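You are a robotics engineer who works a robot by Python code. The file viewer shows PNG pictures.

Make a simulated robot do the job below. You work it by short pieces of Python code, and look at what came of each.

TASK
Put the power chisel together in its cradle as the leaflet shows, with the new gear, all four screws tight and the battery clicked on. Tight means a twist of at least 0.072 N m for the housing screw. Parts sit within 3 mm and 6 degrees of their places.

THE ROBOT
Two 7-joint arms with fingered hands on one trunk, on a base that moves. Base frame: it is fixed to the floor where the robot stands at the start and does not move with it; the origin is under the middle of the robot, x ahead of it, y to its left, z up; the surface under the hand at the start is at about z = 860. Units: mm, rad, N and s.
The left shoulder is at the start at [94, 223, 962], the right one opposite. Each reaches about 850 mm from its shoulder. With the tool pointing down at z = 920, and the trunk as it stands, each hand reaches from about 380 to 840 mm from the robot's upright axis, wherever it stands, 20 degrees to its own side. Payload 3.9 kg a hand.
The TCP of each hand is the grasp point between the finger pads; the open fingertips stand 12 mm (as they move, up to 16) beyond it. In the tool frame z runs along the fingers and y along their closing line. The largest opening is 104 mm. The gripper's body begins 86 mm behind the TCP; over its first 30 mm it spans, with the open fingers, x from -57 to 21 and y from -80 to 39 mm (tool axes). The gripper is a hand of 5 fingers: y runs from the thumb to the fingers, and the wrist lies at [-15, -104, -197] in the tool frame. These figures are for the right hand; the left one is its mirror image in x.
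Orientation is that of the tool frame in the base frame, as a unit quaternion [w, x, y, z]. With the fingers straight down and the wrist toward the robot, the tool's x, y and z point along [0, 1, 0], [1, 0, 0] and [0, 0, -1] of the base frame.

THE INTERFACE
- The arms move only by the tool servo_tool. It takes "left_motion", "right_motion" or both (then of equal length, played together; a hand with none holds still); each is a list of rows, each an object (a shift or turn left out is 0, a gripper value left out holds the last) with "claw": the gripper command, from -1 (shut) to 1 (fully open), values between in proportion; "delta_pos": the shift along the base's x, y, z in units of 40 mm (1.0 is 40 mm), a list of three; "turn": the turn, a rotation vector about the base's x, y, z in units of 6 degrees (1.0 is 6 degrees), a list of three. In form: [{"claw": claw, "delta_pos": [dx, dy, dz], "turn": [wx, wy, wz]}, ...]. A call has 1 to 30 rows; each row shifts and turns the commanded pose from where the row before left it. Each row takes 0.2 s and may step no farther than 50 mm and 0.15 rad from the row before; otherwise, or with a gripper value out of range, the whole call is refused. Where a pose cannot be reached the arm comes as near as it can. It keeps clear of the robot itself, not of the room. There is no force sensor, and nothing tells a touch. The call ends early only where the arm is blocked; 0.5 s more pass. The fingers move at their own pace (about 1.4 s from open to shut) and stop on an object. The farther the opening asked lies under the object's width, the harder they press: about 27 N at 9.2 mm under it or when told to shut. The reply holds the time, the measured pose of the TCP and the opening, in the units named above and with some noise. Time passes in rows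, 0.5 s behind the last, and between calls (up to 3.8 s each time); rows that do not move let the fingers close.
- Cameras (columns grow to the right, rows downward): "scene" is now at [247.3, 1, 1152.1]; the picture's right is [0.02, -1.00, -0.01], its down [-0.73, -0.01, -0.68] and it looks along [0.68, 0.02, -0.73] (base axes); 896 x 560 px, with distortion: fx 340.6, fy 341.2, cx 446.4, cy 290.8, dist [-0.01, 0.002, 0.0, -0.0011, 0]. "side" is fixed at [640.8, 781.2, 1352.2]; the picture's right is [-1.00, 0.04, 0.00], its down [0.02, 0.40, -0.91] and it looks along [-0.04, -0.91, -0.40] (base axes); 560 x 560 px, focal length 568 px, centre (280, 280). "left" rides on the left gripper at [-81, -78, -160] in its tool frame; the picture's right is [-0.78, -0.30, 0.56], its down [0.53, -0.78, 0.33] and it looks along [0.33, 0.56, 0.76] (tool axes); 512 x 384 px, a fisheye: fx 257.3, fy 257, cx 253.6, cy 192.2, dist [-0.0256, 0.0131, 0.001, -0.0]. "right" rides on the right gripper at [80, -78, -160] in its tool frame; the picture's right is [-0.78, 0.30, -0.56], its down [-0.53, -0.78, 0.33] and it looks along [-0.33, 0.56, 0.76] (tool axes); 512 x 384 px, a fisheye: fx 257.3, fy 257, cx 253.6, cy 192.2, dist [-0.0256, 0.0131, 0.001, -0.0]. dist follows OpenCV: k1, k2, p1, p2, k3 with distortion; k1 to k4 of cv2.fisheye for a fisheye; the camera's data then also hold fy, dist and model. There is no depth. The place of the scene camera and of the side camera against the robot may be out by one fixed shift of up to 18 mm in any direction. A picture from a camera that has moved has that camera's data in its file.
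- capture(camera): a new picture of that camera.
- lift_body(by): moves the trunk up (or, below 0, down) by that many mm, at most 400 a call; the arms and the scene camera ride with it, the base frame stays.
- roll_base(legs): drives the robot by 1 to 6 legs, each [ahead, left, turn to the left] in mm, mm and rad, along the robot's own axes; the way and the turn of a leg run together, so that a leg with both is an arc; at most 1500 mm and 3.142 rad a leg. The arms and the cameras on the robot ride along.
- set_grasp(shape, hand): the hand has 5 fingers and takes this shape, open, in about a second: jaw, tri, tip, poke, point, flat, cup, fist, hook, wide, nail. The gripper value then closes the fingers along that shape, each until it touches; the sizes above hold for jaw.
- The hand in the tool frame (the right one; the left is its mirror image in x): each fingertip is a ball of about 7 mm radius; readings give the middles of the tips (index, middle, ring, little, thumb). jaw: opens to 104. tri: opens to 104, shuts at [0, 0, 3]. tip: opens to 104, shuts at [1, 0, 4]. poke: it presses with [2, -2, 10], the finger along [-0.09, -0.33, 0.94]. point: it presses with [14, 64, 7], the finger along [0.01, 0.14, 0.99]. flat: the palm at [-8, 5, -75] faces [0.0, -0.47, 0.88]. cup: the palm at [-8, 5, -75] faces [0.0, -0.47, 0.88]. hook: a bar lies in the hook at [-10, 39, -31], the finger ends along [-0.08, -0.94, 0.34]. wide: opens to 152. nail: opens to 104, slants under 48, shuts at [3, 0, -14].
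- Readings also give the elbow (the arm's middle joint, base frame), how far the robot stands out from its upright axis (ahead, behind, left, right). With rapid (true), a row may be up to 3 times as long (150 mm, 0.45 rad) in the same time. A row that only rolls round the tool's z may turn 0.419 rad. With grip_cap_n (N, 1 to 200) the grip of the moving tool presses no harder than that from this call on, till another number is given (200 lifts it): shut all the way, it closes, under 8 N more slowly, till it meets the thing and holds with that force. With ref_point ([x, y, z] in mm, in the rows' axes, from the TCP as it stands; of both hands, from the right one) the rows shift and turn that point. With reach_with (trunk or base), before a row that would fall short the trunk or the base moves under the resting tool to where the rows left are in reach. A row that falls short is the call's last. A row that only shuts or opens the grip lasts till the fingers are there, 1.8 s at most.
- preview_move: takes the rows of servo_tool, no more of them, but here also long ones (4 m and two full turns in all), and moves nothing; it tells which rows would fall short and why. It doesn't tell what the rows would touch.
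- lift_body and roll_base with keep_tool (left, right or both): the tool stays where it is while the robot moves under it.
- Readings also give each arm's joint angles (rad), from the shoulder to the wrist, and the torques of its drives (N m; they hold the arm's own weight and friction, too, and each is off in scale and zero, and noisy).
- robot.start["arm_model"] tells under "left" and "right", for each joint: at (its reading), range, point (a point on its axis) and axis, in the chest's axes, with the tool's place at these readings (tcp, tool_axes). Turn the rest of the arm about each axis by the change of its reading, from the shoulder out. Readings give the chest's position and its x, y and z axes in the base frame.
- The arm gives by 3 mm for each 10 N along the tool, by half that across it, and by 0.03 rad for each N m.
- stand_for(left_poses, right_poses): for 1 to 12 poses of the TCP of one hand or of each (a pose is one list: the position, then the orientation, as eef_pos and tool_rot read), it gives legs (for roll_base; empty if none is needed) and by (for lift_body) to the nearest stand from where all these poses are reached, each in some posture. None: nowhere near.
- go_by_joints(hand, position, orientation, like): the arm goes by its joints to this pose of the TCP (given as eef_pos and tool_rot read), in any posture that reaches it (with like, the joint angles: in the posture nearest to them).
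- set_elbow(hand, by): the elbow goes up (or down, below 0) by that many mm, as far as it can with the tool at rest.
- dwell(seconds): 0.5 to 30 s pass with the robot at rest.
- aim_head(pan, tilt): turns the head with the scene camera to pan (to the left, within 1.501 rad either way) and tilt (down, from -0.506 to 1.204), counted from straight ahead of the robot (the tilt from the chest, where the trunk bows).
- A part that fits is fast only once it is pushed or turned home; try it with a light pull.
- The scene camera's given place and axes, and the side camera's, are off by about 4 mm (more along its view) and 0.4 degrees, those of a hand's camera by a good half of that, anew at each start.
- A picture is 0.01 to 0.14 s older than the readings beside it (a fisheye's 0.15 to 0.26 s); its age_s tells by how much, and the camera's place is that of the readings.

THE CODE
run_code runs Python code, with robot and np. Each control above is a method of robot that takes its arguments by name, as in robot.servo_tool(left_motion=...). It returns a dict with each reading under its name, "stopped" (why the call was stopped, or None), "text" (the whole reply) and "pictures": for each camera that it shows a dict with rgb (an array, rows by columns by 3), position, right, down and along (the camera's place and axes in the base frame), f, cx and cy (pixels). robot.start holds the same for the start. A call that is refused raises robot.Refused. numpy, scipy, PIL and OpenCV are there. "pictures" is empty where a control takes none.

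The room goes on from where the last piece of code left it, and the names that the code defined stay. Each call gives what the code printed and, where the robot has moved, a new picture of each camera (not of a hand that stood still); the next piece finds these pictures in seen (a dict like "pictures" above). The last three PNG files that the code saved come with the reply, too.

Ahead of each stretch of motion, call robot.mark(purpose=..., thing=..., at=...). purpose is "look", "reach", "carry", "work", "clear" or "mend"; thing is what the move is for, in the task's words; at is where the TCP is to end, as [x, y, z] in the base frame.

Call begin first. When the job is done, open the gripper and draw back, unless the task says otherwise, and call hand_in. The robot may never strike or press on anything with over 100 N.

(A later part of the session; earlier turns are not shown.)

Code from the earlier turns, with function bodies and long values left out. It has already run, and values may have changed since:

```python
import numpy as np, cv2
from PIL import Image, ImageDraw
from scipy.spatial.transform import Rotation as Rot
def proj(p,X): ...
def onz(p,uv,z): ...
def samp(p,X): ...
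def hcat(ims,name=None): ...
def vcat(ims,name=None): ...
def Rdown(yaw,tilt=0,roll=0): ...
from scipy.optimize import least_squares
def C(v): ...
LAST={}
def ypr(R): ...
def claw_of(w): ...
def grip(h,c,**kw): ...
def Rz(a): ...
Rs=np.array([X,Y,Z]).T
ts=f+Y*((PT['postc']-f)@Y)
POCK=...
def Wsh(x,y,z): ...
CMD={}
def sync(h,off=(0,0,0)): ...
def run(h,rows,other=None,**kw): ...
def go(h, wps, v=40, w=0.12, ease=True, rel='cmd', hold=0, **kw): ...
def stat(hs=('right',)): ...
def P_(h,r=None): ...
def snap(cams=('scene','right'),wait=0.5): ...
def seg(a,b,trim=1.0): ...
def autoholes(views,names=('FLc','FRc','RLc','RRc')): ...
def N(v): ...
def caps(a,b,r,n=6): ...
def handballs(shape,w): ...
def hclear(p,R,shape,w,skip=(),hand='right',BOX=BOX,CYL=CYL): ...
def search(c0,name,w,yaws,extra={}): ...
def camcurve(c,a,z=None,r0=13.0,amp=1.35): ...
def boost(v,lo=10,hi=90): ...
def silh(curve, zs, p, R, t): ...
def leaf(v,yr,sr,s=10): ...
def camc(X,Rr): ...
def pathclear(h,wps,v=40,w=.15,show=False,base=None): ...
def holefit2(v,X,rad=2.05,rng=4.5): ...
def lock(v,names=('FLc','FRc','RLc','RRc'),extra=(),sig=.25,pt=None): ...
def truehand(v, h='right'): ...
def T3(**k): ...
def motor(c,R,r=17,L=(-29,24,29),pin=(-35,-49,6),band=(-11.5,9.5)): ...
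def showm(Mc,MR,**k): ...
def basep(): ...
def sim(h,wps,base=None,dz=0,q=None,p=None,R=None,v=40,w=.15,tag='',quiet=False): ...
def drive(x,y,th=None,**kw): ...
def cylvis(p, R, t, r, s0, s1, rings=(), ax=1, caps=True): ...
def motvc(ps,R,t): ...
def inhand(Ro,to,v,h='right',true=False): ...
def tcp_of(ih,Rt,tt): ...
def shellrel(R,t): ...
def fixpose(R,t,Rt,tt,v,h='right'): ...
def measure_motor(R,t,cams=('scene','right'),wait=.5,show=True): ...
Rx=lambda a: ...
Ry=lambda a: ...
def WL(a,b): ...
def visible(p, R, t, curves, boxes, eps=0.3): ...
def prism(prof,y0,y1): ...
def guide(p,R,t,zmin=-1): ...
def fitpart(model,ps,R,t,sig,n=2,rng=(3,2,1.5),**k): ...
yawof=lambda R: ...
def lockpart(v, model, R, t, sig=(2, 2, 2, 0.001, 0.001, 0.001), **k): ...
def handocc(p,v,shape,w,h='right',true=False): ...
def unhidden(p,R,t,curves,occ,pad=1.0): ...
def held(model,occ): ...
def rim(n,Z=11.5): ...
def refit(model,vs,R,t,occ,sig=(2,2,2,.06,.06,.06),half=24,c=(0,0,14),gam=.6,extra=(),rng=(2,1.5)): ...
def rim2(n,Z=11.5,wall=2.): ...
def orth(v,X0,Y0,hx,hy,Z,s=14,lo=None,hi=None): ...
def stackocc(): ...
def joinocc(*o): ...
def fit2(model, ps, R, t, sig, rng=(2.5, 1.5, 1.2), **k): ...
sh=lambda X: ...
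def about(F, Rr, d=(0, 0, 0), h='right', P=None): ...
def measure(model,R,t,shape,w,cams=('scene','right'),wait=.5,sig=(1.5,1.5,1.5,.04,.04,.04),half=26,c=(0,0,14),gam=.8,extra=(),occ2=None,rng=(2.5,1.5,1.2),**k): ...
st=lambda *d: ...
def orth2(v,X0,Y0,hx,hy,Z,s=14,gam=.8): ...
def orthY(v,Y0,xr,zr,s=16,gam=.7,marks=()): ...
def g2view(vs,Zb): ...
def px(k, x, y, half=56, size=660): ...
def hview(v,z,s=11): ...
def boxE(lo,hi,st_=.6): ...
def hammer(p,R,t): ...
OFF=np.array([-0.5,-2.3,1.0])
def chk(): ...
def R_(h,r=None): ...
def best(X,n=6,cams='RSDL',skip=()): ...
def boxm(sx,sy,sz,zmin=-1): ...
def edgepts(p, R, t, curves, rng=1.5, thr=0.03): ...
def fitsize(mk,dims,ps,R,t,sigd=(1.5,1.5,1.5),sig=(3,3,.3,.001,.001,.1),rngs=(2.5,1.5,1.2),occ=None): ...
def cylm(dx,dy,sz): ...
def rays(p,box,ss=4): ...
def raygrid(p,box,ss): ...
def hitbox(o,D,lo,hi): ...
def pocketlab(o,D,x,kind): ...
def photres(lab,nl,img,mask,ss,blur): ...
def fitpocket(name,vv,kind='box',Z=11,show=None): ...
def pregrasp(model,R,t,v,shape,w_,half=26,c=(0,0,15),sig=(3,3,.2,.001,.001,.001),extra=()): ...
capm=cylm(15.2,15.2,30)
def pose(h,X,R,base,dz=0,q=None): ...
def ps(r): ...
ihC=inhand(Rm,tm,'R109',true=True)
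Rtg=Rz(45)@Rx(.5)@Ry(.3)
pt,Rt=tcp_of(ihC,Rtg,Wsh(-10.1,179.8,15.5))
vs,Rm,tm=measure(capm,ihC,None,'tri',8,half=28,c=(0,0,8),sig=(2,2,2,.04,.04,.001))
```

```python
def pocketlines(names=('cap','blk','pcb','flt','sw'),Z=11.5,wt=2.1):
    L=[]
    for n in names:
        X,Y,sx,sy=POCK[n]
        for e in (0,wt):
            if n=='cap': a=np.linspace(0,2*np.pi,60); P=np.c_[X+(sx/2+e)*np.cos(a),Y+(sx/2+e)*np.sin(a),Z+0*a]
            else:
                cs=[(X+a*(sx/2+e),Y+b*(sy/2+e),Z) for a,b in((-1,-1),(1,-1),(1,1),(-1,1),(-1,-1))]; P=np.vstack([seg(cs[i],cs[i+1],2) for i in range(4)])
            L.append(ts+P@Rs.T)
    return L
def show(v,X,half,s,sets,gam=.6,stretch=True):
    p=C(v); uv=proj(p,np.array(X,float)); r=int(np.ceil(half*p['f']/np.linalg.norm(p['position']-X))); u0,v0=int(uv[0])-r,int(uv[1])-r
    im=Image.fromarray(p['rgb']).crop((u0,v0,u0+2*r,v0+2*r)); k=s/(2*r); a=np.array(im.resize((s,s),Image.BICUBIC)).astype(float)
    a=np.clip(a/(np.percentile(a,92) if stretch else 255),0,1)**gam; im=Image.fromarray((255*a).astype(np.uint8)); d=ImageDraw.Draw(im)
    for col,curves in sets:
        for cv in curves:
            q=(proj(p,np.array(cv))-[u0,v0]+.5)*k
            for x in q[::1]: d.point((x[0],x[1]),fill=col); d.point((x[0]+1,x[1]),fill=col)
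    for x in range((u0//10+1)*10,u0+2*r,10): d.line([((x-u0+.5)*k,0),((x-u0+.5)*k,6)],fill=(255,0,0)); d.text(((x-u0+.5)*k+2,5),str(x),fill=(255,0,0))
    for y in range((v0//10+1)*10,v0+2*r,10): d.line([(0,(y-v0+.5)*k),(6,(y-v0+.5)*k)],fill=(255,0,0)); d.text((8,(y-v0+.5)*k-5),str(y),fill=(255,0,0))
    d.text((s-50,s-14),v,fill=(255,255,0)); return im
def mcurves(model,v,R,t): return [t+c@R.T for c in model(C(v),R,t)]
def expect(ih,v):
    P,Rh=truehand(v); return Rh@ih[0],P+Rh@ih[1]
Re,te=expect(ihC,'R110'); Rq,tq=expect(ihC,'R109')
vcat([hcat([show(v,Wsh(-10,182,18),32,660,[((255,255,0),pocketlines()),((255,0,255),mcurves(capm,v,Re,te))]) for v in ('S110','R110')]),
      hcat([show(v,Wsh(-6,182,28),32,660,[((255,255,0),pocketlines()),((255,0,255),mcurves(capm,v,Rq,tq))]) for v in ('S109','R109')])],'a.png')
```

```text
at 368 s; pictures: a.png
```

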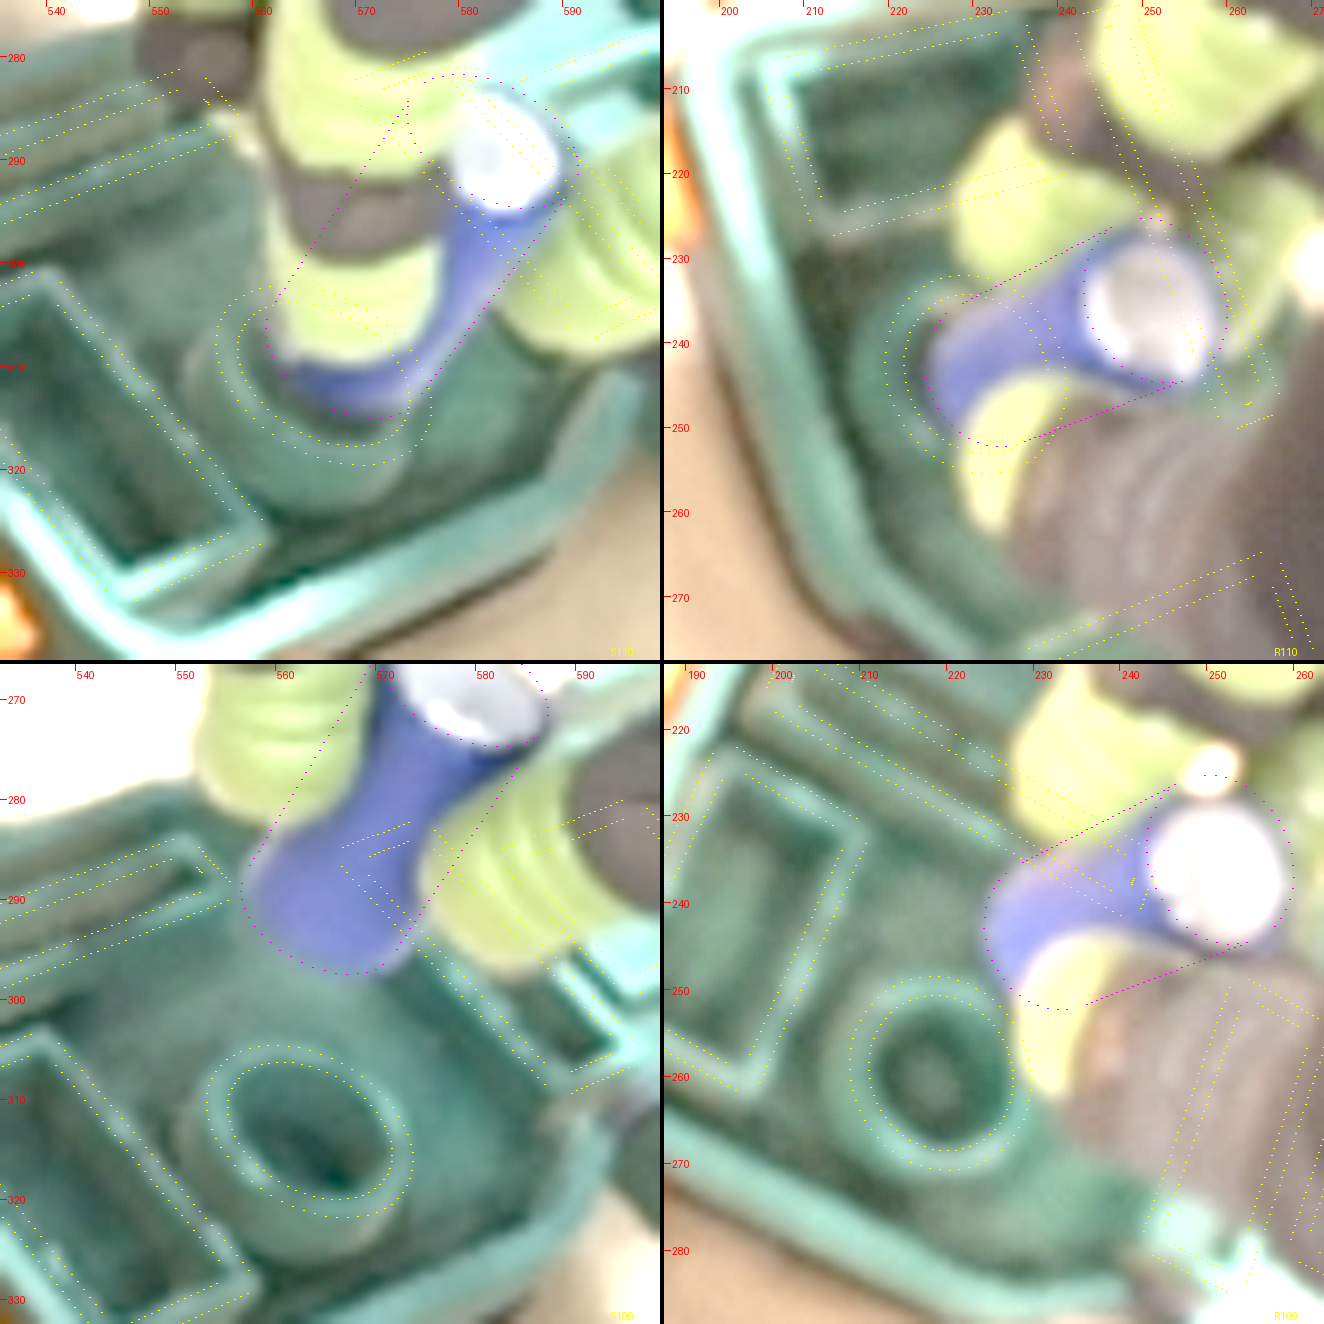

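```python
run('right',[st(0.2,1.0,-1.0),st(0,0,-1.5),st(0,0,-1.3),st(0,0,-1.2),st(0,0,-1.2),st(0,0,0)])
def check(model,ih,X,half=32,cams=('scene','right'),h='right',extra=None):
    vs=snap(cams)
    for v in vs: lock(v)
    P,Rh=truehand(vs[1],h); Re,te=Rh@ih[0],P+Rh@ih[1]; print('expected',end=' '); shellrel(Re,te)
    print('hand',sh(P).round(2),'true-cmd',(P-CMD[h][0]).round(2),'open',LAST[h+'_opening'],'torques',LAST[h+'_joint torques'])
    hcat([show(v,X,half,660,[((255,255,0),pocketlines() if extra is None else extra),((255,0,255),mcurves(model,v,Re,te))]) for v in vs],'a.png'); return vs,Re,te
vs,Re,te=check(capm,ihC,Wsh(-10,181,16))
```

```text
views ['S111', 'R111']
S111 2 holes; px before [ 0.2 -0.2  0.2 -0.1] after [ 0. -0.  0.  0.]
R111 1 holes; px before [-0.  -0.2] after [-0. -0.]
expected shell xyz [ -9.7  181.02  11.07] rot xyz deg [ 0.29  0.03 46.27]
hand [-10.22 180.53  33.69] true-cmd [-0.45 -2.14  2.76] open 6.3 torques [2.39, -2.74, 2.12, -0.68, -0.07, -0.18, -0.1]
at 370 s; pictures: scene, right, side, a.png
```

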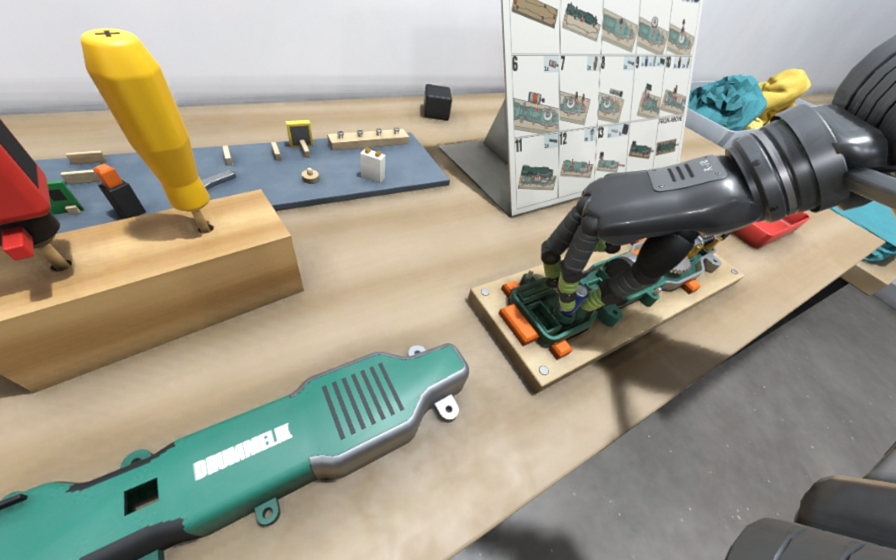

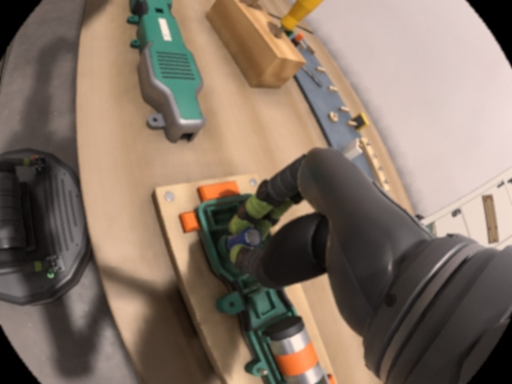

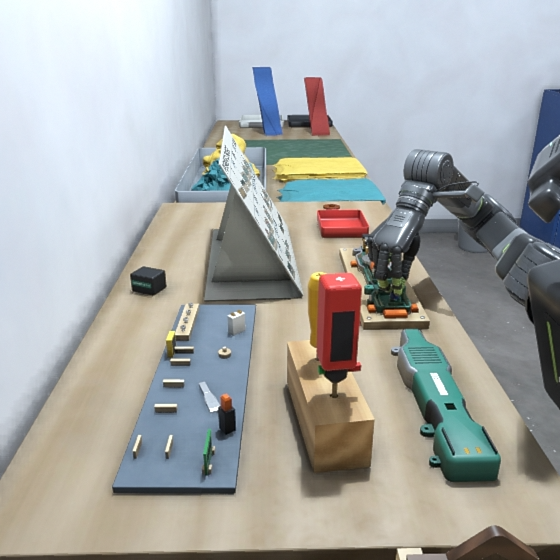

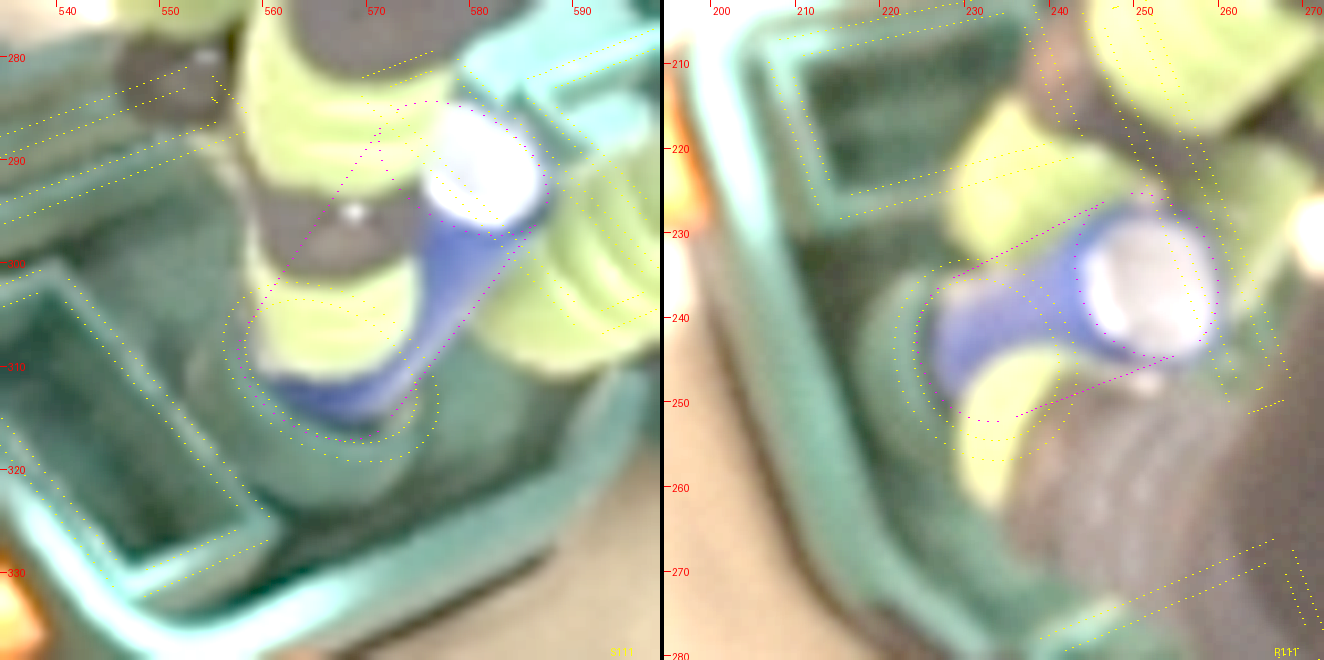

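```python
def orth3(v,X0,Y0,h,Z,s=24,gam=.7,circles=(),rects=(),pc=85,hy=None):
    hy=hy or h; a=np.arange(-h,h,1/s); b=np.arange(hy,-hy,-1/s); A,B=np.meshgrid(a,b)
    W=ts+np.stack([X0+A,Y0+B,Z+0*A],-1)@Rs.T; im=samp(C(v),W).astype(float); im=Image.fromarray((255*np.clip(im/np.percentile(im,pc),0,1)**gam).astype(np.uint8)); d=ImageDraw.Draw(im)
    P=lambda x,y:((x-X0+h)*s,(hy-(y-Y0))*s)
    for x,y,r,col in circles: d.ellipse([P(x-r,y+r),P(x+r,y-r)],outline=col)
    for x,y,sx,sy,col in rects: d.rectangle([P(x-sx/2,y+sy/2),P(x+sx/2,y-sy/2)],outline=col)
    for x in range(int(np.ceil(X0-h)),int(X0+h)+1):
        d.line([P(x,Y0+hy),P(x,Y0+hy-(.5 if x%5==0 else .25))],fill=(255,0,0))
        if x%5==0: d.text(P(x+.1,Y0+hy-.4),str(x),fill=(255,0,0))
    for y in range(int(np.ceil(Y0-hy)),int(Y0+hy)+1):
        d.line([P(X0-h,y),P(X0-h+(.5 if y%5==0 else .25),y)],fill=(255,0,0))
        if y%5==0: d.text(P(X0-h+.6,y+.2),str(y),fill=(255,0,0))
    d.text((im.size[0]-200,im.size[1]-14),v+' Z=%.1f cam %s'%(Z,sh(C(v)['position']).round()),fill=(255,255,0)); return im
cc=[(-10.1,179.8,8.3,(255,255,0)),(-10.1,179.8,10.4,(255,255,0))]
vcat([hcat([orth3(v,-10,180,13.5,11.5,circles=cc,pc=80) for v in ('S111','R111')]),hcat([orth3(v,-10,180,13.5,11.5,circles=cc,pc=99) for v in ('S109','R109')])],'a.png')
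```

```text
at 370 s; pictures: a.png
```

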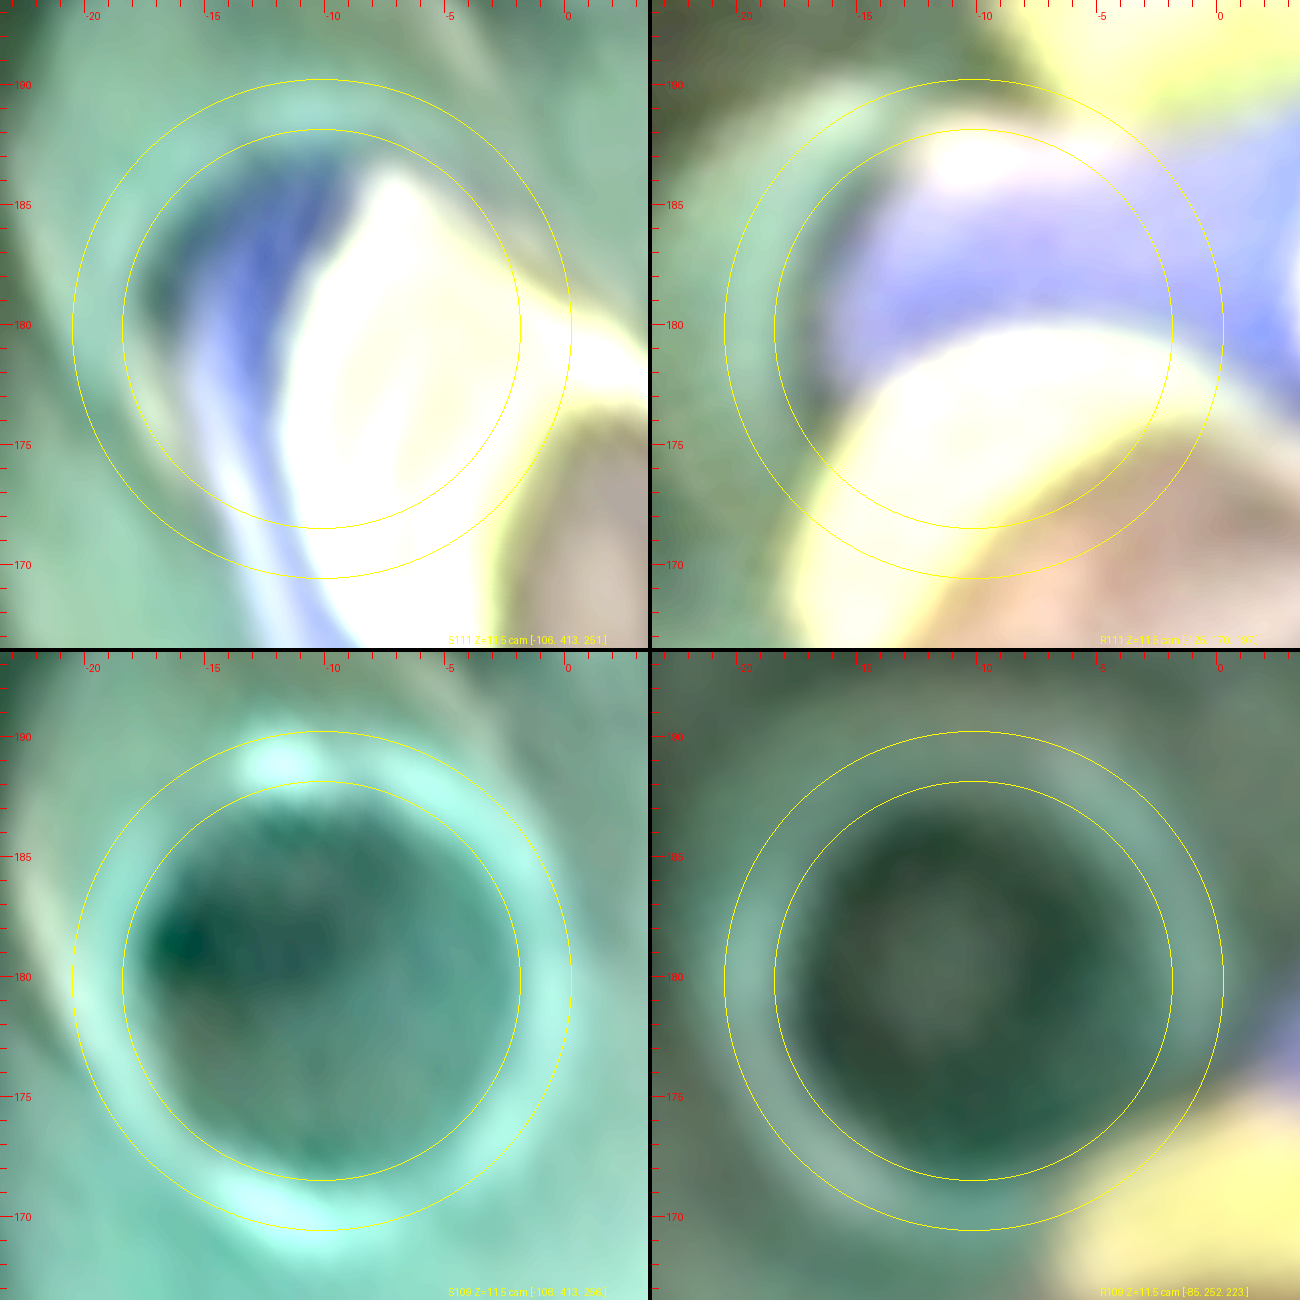

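```python
run('right',[st(0,0,1.8),st(-0.4,-0.2,1.2),st(-0.6,-0.3,0),st(0,0,0),st(0,0,-1.2),st(0,0,-1.2),st(0,0,-1.0),st(0,0,0)])
vs,Re,te=check(capm,ihC,Wsh(-10,181,16))
hcat([orth3(v,-10,180,13.5,11.5,circles=cc,pc=85) for v in vs],'b.png')
```

```text
views ['S112', 'R112']
S112 2 holes; px before [ 0.1 -0.2  0.2 -0. ] after [-0.1 -0.1  0.1  0. ]
R112 1 holes; px before [-0.8  0.8] after [-0.  0.]
expected shell xyz [-10.31 179.93  10.05] rot xyz deg [ 0.32  0.22 46.36]
hand [-10.75 179.46  32.67] true-cmd [ 0.   -2.69  2.15] open 6.7 torques [2.92, -2.93, 2.5, -0.79, -0.04, -0.01, -0.08]
at 372 s; pictures: scene, side, a.png, b.png
```

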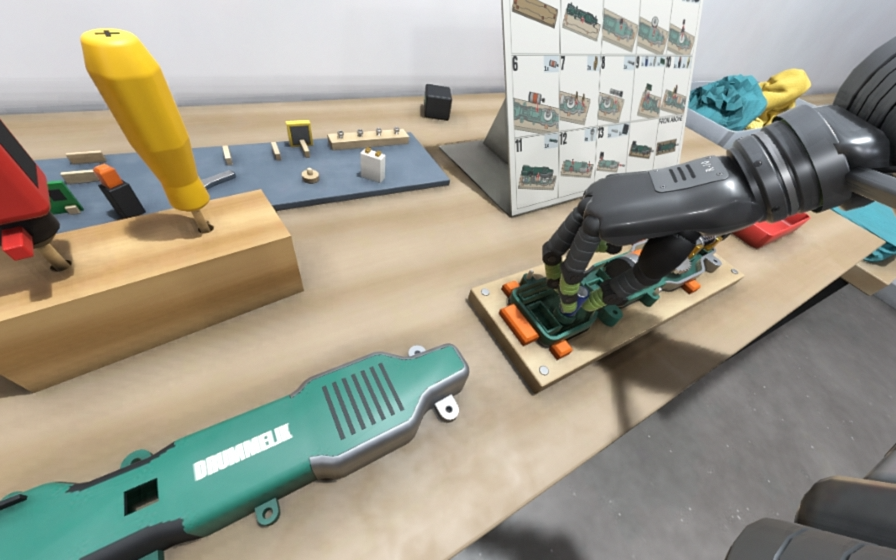

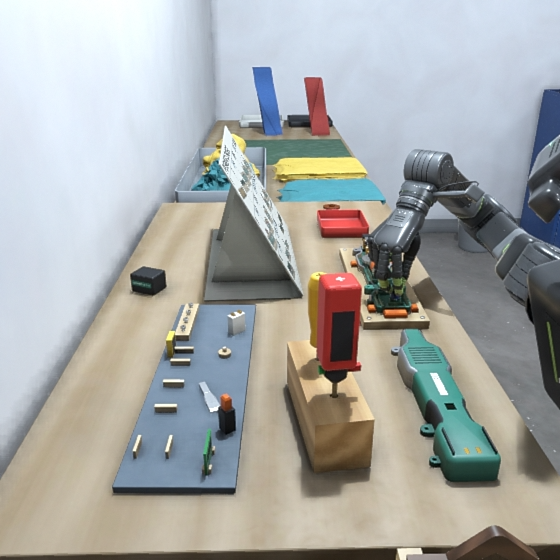

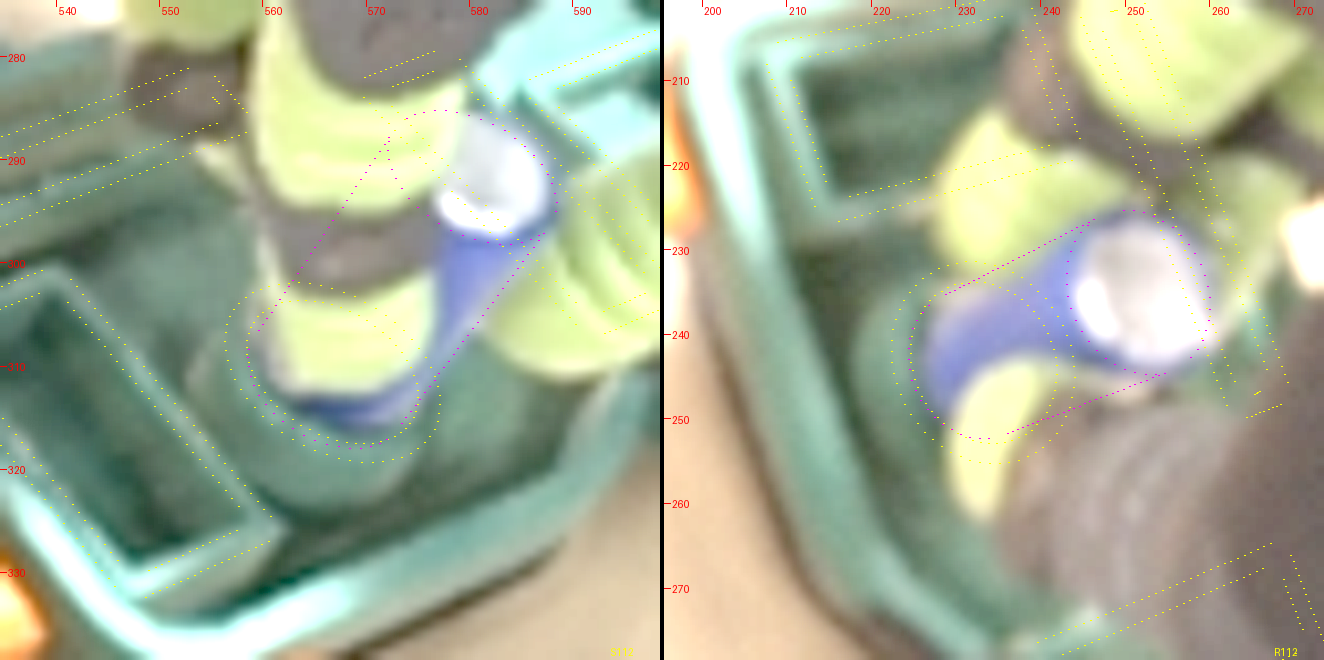

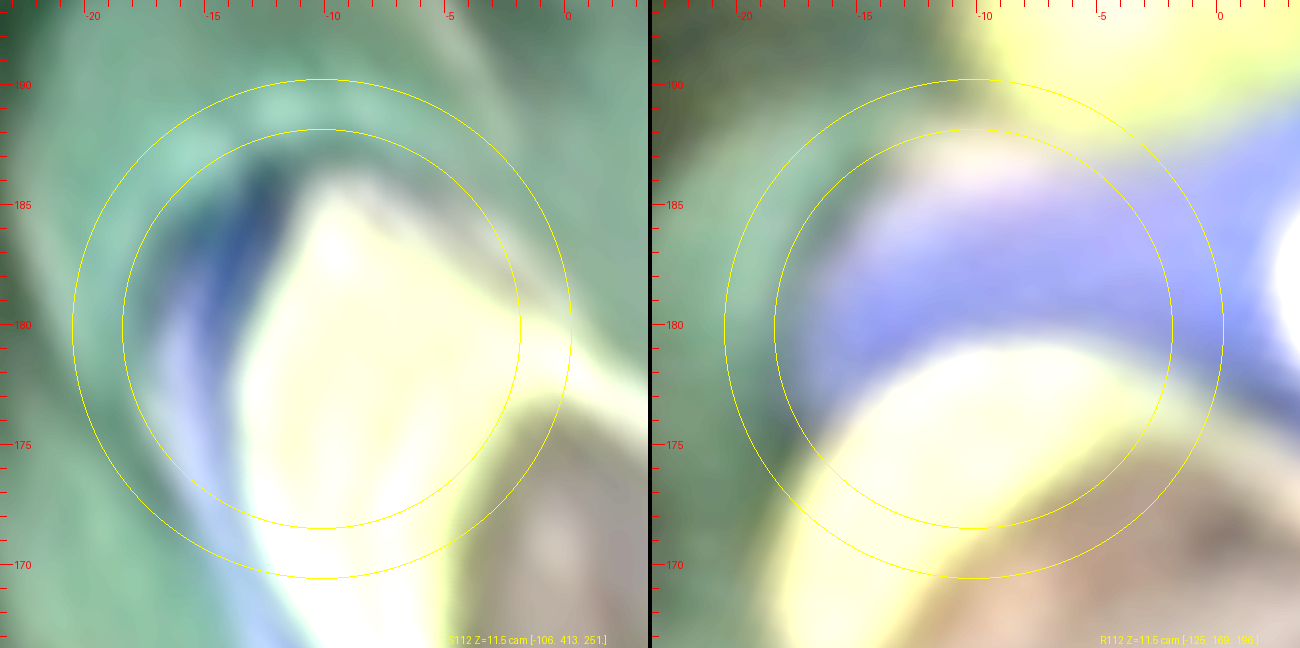

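```python
def radial(v,cx,cy,Z,angs,f=lambda c:c[...,2]-c[...,1]):
    rr=np.arange(4,12,.1); out=[]
    for a in angs:
        aa=np.radians(a+np.arange(-8,8.1,2)); W=ts+np.stack([cx+rr[:,None]*np.cos(aa),cy+rr[:,None]*np.sin(aa),Z+0*rr[:,None]*aa],-1)@Rs.T
        c=samp(C(v),W).astype(float).mean(1); out.append(c)
    return rr,np.array(out)
import matplotlib; matplotlib.use('Agg'); import matplotlib.pyplot as plt
fig,ax=plt.subplots(3,4,figsize=(13,9)); angs=[100,125,150,175]
for i,v in enumerate(['S109','S111','S112']):
    rr,o=radial(v,-10.1,179.8,11.5,angs)
    for j in range(4):
        for k,cn in enumerate('rgb'): ax[i,j].plot(rr,o[j][:,k],cn)
        ax[i,j].plot(rr,o[j][:,2]-o[j][:,1]+20,'k'); ax[i,j].set_title('%s %d'%(v,angs[j])); ax[i,j].grid(); ax[i,j].set_ylim(0,110)
plt.tight_layout(); plt.savefig('a.png'); plt.close()
```

```text
Traceback (most recent call last):
  File "code233", line 7, in <module>
    import matplotlib; matplotlib.use('Agg'); import matplotlib.pyplot as plt
    ^^^^^^^^^^^^^^^^^
ModuleNotFoundError: No module named 'matplotlib'
at 372 s; pictures: none, as the robot has not moved
```

```python
angs=[90,110,130,150,170,190]
for v in ['S111','S112','R111','R112']:
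    rr,o=radial(v,-10.1,179.8,11.5,angs); print(v,'r=',rr[10:60:5].round(1))
    for j,a in enumerate(angs): print('  ',a,'B-G',(o[j][10:60:5,2]-o[j][10:60:5,1]).round().astype(int),' G',o[j][10:60:5,1].round().astype(int))
```

```text
S111 r= [5.  5.5 6.  6.5 7.  7.5 8.  8.5 9.  9.5]
   90 B-G [14 13 11  8  5  2 -1 -4 -6 -7]  G [26 26 28 30 34 39 46 53 56 55]
   110 B-G [18 16 13  9  4  0 -2 -4 -6 -7]  G [25 25 25 27 31 36 42 47 50 50]
   130 B-G [19 15 10  6  3 -1 -3 -5 -6 -7]  G [26 24 24 27 31 38 45 51 54 54]
   150 B-G [18 12  8  4  0 -3 -5 -7 -7 -7]  G [30 28 25 24 28 35 43 51 55 57]
   170 B-G [17 11  5  1 -2 -4 -5 -6 -6 -7]  G [38 33 27 24 27 34 43 50 54 54]
   190 B-G [17 10  4 -1 -5 -8 -8 -8 -8 -8]  G [49 47 42 40 44 52 56 55 52 49]
S112 r= [5.  5.5 6.  6.5 7.  7.5 8.  8.5 9.  9.5]
   90 B-G [-8 -5 -3 -3 -4 -5 -6 -7 -8 -8]  G [70 61 52 43 38 38 44 50 55 55]
   110 B-G [ 5  5  5  3  1 -1 -3 -5 -6 -7]  G [29 24 22 23 28 36 44 51 54 53]
   130 B-G [14 13 10  6  2 -2 -4 -6 -7 -7]  G [19 20 24 29 35 42 51 57 58 58]
   150 B-G [18 16 13  9  4  1 -3 -5 -6 -7]  G [24 27 27 27 30 35 42 49 53 55]
   170 B-G [22 20 16 10  5  1 -3 -5 -6 -7]  G [31 37 38 35 34 36 42 48 52 53]
   190 B-G [21 21 18 12  7  1 -4 -6 -8 -9]  G [37 45 52 53 47 46 46 45 45 47]
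R111 r= [5.  5.5 6.  6.5 7.  7.5 8.  8.5 9.  9.5]
   90 B-G [ 15  11   7   2  -2  -5  -8 -10 -10 -10]  G [47 52 57 62 65 66 62 54 44 35]
   110 B-G [ 16  12   7   2  -2  -6  -8 -10 -10 -10]  G [47 49 50 49 49 49 48 46 45 44]
   130 B-G [16 13  8  4  0 -3 -5 -7 -8 -9]  G [43 40 36 31 28 29 34 40 46 50]
   150 B-G [15 11  8  4  0 -3 -4 -6 -7 -8]  G [36 33 29 26 26 30 36 43 46 48]
   170 B-G [14 10  6  1 -3 -5 -7 -8 -8 -8]  G [36 34 31 29 28 32 37 42 45 46]
   190 B-G [12  9  5  2 -2 -4 -6 -6 -7 -7]  G [36 34 30 27 26 28 33 37 41 42]
R112 r= [5.  5.5 6.  6.5 7.  7.5 8.  8.5 9.  9.5]
   90 B-G [ 17  13   6   0  -5  -9 -13 -15 -16 -17]  G [55 60 66 70 72 71 66 60 54 50]
   110 B-G [ 17  12   6   1  -4  -8 -10 -12 -12 -11]  G [57 60 61 59 57 57 56 53 51 48]
   130 B-G [18 14  9  5  1 -3 -6 -8 -9 -9]  G [55 56 54 48 42 38 38 41 45 49]
   150 B-G [23 19 14  8  4 -1 -4 -6 -8 -8]  G [47 46 44 40 36 35 38 44 50 52]
   170 B-G [27 23 18 12  7  2 -1 -5 -7 -9]  G [42 42 42 40 39 38 39 44 48 51]
   190 B-G [25 23 20 16 12  7  3 -1 -4 -6]  G [39 40 39 39 37 34 33 34 35 37]
at 372 s; pictures: none, as the robot has not moved
```

```python
run('right',[st(0,0,2.2),st(-0.15,0.25,0.2),st(-0.25,0.4,0),st(0,0,0),st(0,0,-1.2),st(0,0,-1.2),st(0,0,0)])
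vs,Re,te=check(capm,ihC,Wsh(-10,181,16))
hcat([orth3(v,-10,180,13.5,11.5,circles=cc,pc=85) for v in vs],'b.png')
```

```text
views ['S113', 'R113']
S113 2 holes; px before [-0.1 -0.3  0.3 -0. ] after [-0.1 -0.1  0.1  0.1]
R113 1 holes; px before [-0.8  0. ] after [-0.  0.]
expected shell xyz [-11.32 180.69   9.97] rot xyz deg [ 0.33  0.21 46.35]
hand [-11.76 180.22  32.59] true-cmd [-0.6  -2.57  2.06] open 5.2 torques [2.58, -3.39, 2.35, -0.34, 0.18, -0.11, -0.09]
at 374 s; pictures: scene, side, a.png, b.png
```

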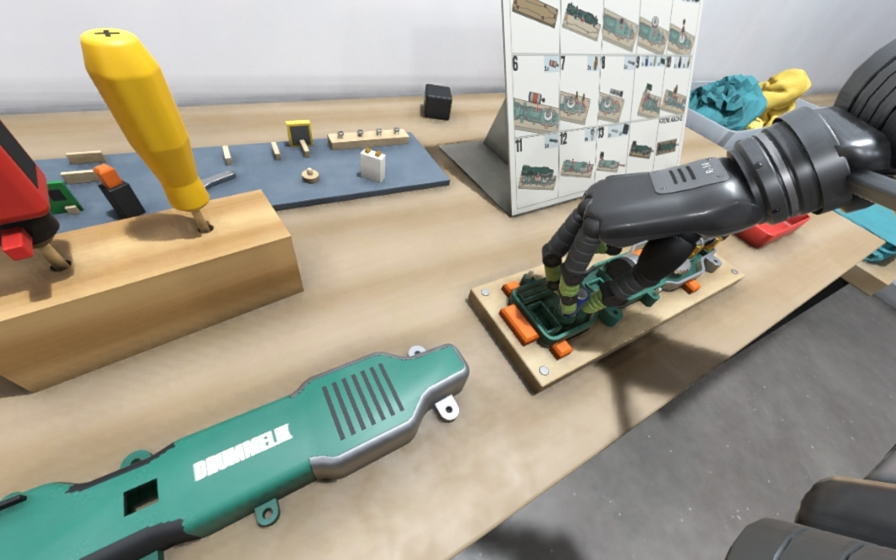

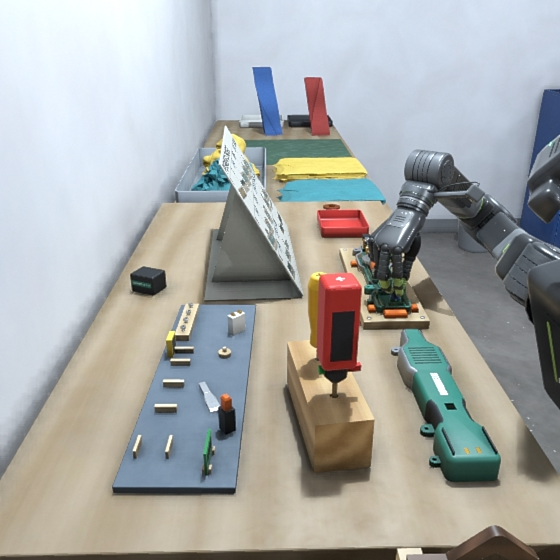

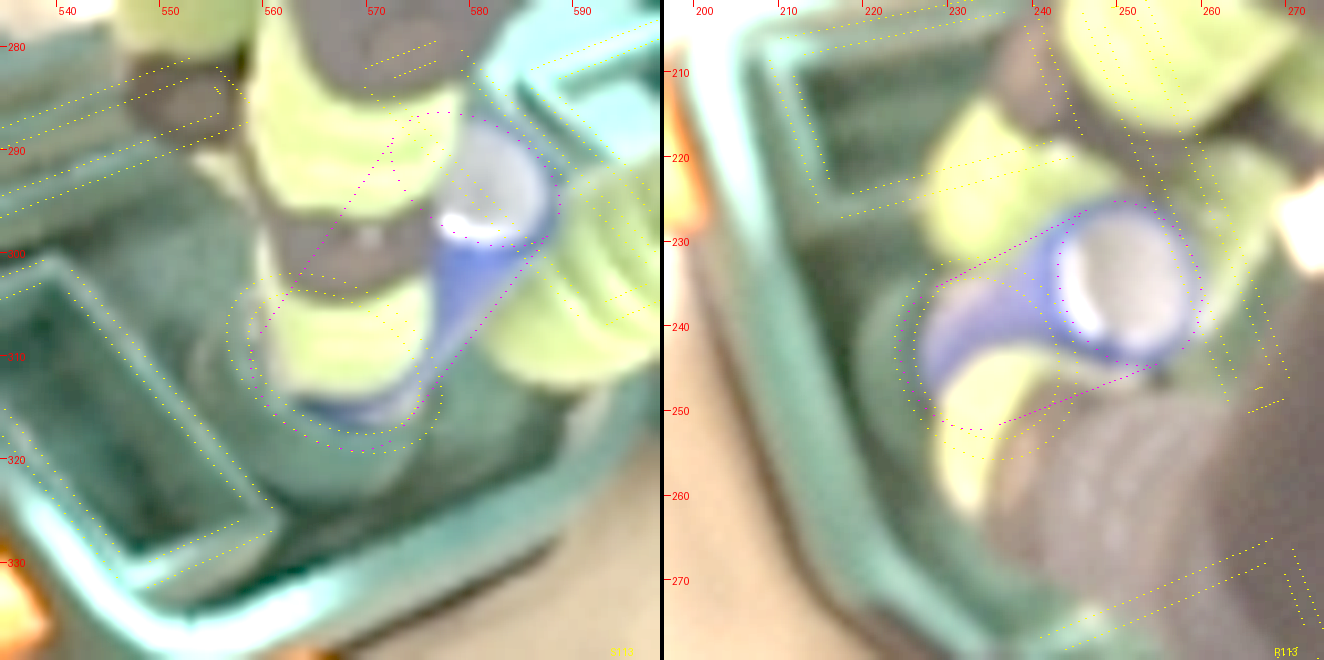

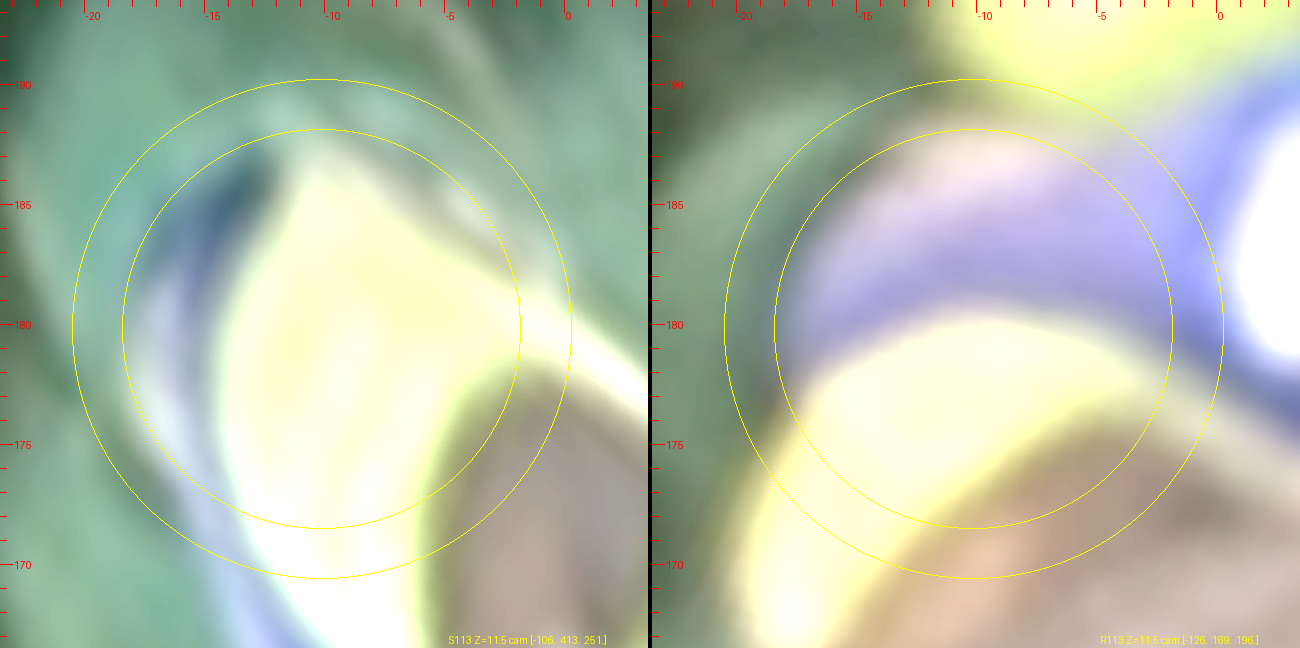

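```python
def disc(v,X,r=6.3):
    p=C(v); uv=proj(p,X); u0,v0=int(uv[0])-14,int(uv[1])-14; im=p['rgb'][v0:v0+29,u0:u0+29].astype(np.float32); k=8
    a=cv2.resize(im,None,fx=k,fy=k,interpolation=cv2.INTER_CUBIC); s=np.minimum(a[...,0],a[...,2]); c=(uv-[u0,v0]+.5)*k
    lev=np.median(s[int(c[1])-16:int(c[1])+16,int(c[0])-16:int(c[0])+16]); m=((s>.68*lev)&(a[...,1]-a[...,2]<14)).astype(np.uint8); m=cv2.morphologyEx(m,cv2.MORPH_OPEN,np.ones((17,17),np.uint8))
    n,l=cv2.connectedComponents(m); m=(l==l[int(c[1]),int(c[0])]); P=max(cv2.findContours(m.astype(np.uint8),cv2.RETR_EXTERNAL,cv2.CHAIN_APPROX_NONE)[0],key=len)[:,0]
    return (P[::4]+.5)/k-.5+[u0,v0]
for k in (109,110,111,112,113):
    Re,te=expect(ihC,'R%d'%k); X0=te+Re@[0,0,30]; obs=[(C(v%k),disc(v%k,X0)) for v in('S%d','R%d')]
    if k>109: obs[0]=(obs[0][0],obs[0][1][obs[0][1][:,0]>obs[0][1][:,0].min()+3.5])
    f=lambda x:np.concatenate([[np.linalg.norm(onz(p,u,x[2])[:2]-x[:2])-x[3] for u in U] for p,U in obs]+[[(x[3]-6.6)*8]])
    s=least_squares(f,np.r_[X0,6.5],loss='soft_l1',f_scale=.3); print(k,'top',sh(s.x[:3]).round(2),'r %.2f'%s.x[3],'expected',sh(X0).round(2))
print(LAST['right_joint angles'],LAST['right_fingertips'])
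angs=[110,130,150,170,190]
for v in ['S113','R113']:
    rr,o=radial(v,-10.1,179.8,11.5,angs); print(v,'r=',rr[10:60:5].round(1))
    for j,a in enumerate(angs): print('  ',a,'B-G',(o[j][10:60:5,2]-o[j][10:60:5,1]).round().astype(int),' G',o[j][10:60:5,1].round().astype(int))
```

```text
109 top [  0.11 181.05  63.89] r 6.55 expected [  0.9  181.39  64.02]
110 top [ -8.69 178.51  42.81] r 7.35 expected [ -9.94 179.17  44.75]
111 top [ -8.88 179.41  40.5 ] r 7.04 expected [ -9.63 180.89  41.07]
112 top [ -9.29 179.16  40.03] r 7.19 expected [-10.14 179.83  40.05]
113 top [-10.11 180.16  39.04] r 7.67 expected [-11.15 180.58  39.97]
[2.325, 1.723, -1.3, 2.377, 2.107, -1.4, 0.005] [[10.0, 7.1, 4.6], [-8.5, 11.1, 4.1], [-24.8, -4.8, -65.3], [-36.9, -5.4, -70.4], [-0.2, -11.9, 2.9]]
S113 r= [5.  5.5 6.  6.5 7.  7.5 8.  8.5 9.  9.5]
   110 B-G [-14 -10  -6  -4  -3  -3  -4  -5  -6  -7]  G [67 56 45 39 38 40 45 50 52 51]
   130 B-G [-1  3  6  7  6  4  1 -2 -5 -7]  G [43 33 26 25 28 35 43 48 51 52]
   150 B-G [ 5  9 11 11  9  5  2 -1 -3 -5]  G [38 32 32 35 35 35 39 45 50 51]
   170 B-G [ 6 10 11 10  6  2 -1 -3 -5 -7]  G [42 39 45 53 52 48 47 49 51 51]
   190 B-G [ 2  7  8  7  3 -1 -5 -7 -9 -9]  G [52 47 50 57 61 63 61 56 50 47]
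R113 r= [5.  5.5 6.  6.5 7.  7.5 8.  8.5 9.  9.5]
   110 B-G [14 10  6  2 -3 -5 -7 -8 -8 -8]  G [57 61 62 60 58 54 50 46 40 36]
   130 B-G [15 12  9  5  2 -1 -4 -6 -7 -8]  G [55 57 58 55 48 40 33 32 35 38]
   150 B-G [17 16 14 11  7  3  0 -3 -6 -7]  G [50 52 53 50 45 39 33 31 34 37]
   170 B-G [20 19 17 14 11  7  3 -1 -4 -5]  G [43 45 46 46 43 38 35 33 33 35]
   190 B-G [ 3  4  5  5  5  4  1 -2 -4 -6]  G [59 55 52 48 44 39 34 30 29 29]
at 374 s; pictures: none, as the robot has not moved
```

```python
ax=np.array([-0.5,-0.866,0]); u=np.array([-0.866,0.5,0]); Rr=lambda d:Rot.from_rotvec(np.radians(d)*ax).as_matrix()
F=Wsh(-10.1,179.8,11.5)-7*u; Pt=truehand('R113')[0]
w=[about(F,Rr(2),[0,0,2.2],P=Pt)+(None,),about(F,Rr(4),np.array([0,0,2.7])+.3*u,P=Pt)+(None,),about(F,Rr(4),np.array([0,0,2.5])+1.1*u,P=Pt)+(None,),about(F,Rr(3.5),np.array([0,0,0.2])+1.0*u,P=Pt)+(None,)]
for x in w: go_=None
rows=[]; p,R=CMD['right']
for q,Rq,_ in w:
    for k in (1,2): rows.append({'delta_pos':[float(x) for x in (q-p)/80],'turn':[float(x) for x in np.degrees(Rot.from_matrix(Rq@R.T).as_rotvec())/12]})
    p,R=q,Rq
run('right',rows+[st(0,0,0)])
vs,Re,te=check(capm,ihC,Wsh(-10,181,16)); print(LAST['right_joint angles'])
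```

```text
views ['S114', 'R114']
S114 2 holes; px before [ 0.1 -0.2  0.2 -0.3] after [-0.1  0.   0.1 -0.1]
R114 1 holes; px before [-1.9  1.6] after [-0.  0.]
expected shell xyz [-11.27 180.82   6.86] rot xyz deg [-2.39 -1.76 46.23]
hand [-12.82 181.01  29.44] true-cmd [ 0.32 -2.89 -0.72] open 5.7 torques [4.13, -3.54, 3.94, -1.66, 0.15, 1.02, -0.03]
[2.328, 1.74, -1.285, 2.421, 2.075, -1.382, 0.007]
at 377 s; pictures: scene, right, side, a.png
```

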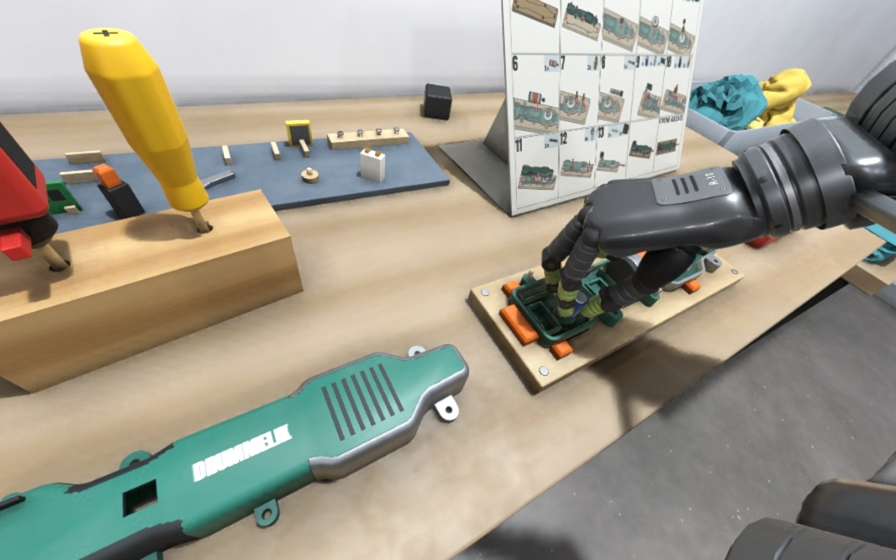

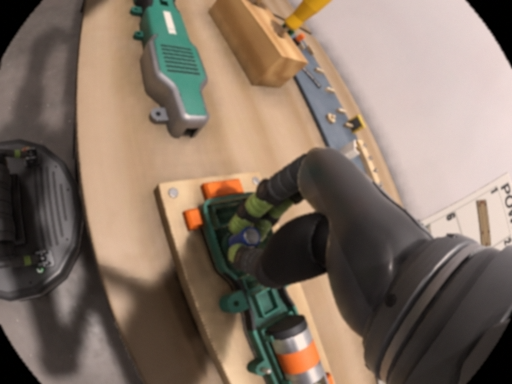

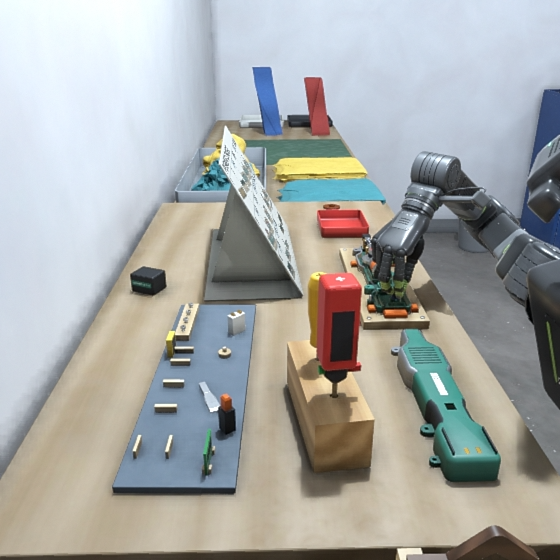

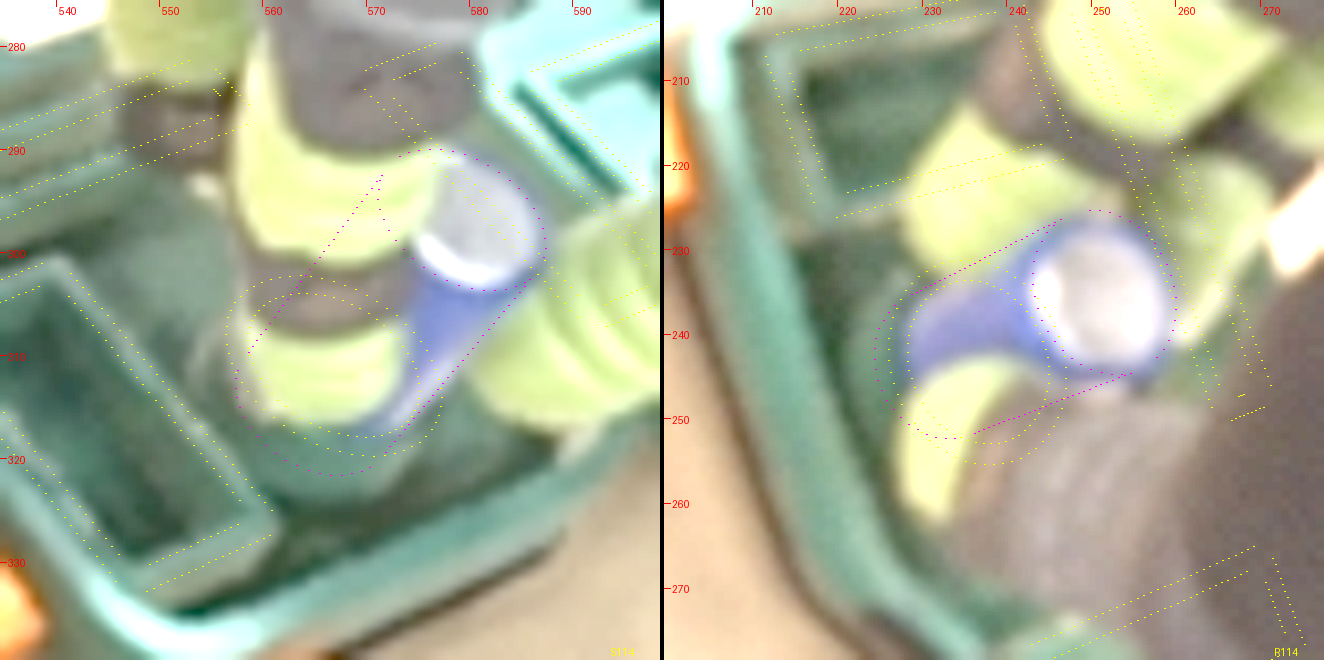

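```python
p1,R1=fixpose(Re,te,Rz(45),Wsh(-10.5,180.1,4.0),'R114'); print(p1-CMD['right'][0])
go('right',[(p1,R1,None)],v=2,w=.03,hold=1); print(LAST['right_joint torques'])
p,R=CMD['right']
robot.mark(purpose='clear',thing='capacitor',at=[float(x) for x in p+[0,0,35]])
grip('right',claw_of(26))
go('right',[(p+[0,0,34],R,None)],v=17)
vs=snap()
for v in vs: lock(v)
hcat([show(v,Wsh(-10,181,20),32,660,[((255,255,0),pocketlines()),((255,0,255),mcurves(capm,v,Rs,Wsh(-10.1,179.8,3.3)))]) for v in vs],'a.png')
```

```text
[ 1.73 -1.33 -2.82]
rows 2 err [-0.48 -1.57 -0.71] [ 0.02 -0.1   0.34] meas-cmd [-0.48 -1.57 -0.71] [ 0.02 -0.1   0.34]
[4.81, -2.49, 4.04, -1.7, 0.0, 1.04, -0.02]
rows 2 err [-0.2  -1.26 -0.96] [-0.03 -0.13  0.3 ] meas-cmd [-0.2  -1.26 -0.96] [-0.03 -0.13  0.3 ]
views ['S115', 'R115']
S115 2 holes; px before [ 0.2 -0.1  0.  -0.3] after [ 0.1  0.1 -0.  -0.1]
R115 1 holes; px before [0.3 0.4] after [0. 0.]
at 381 s; pictures: scene, right, side, a.png
```

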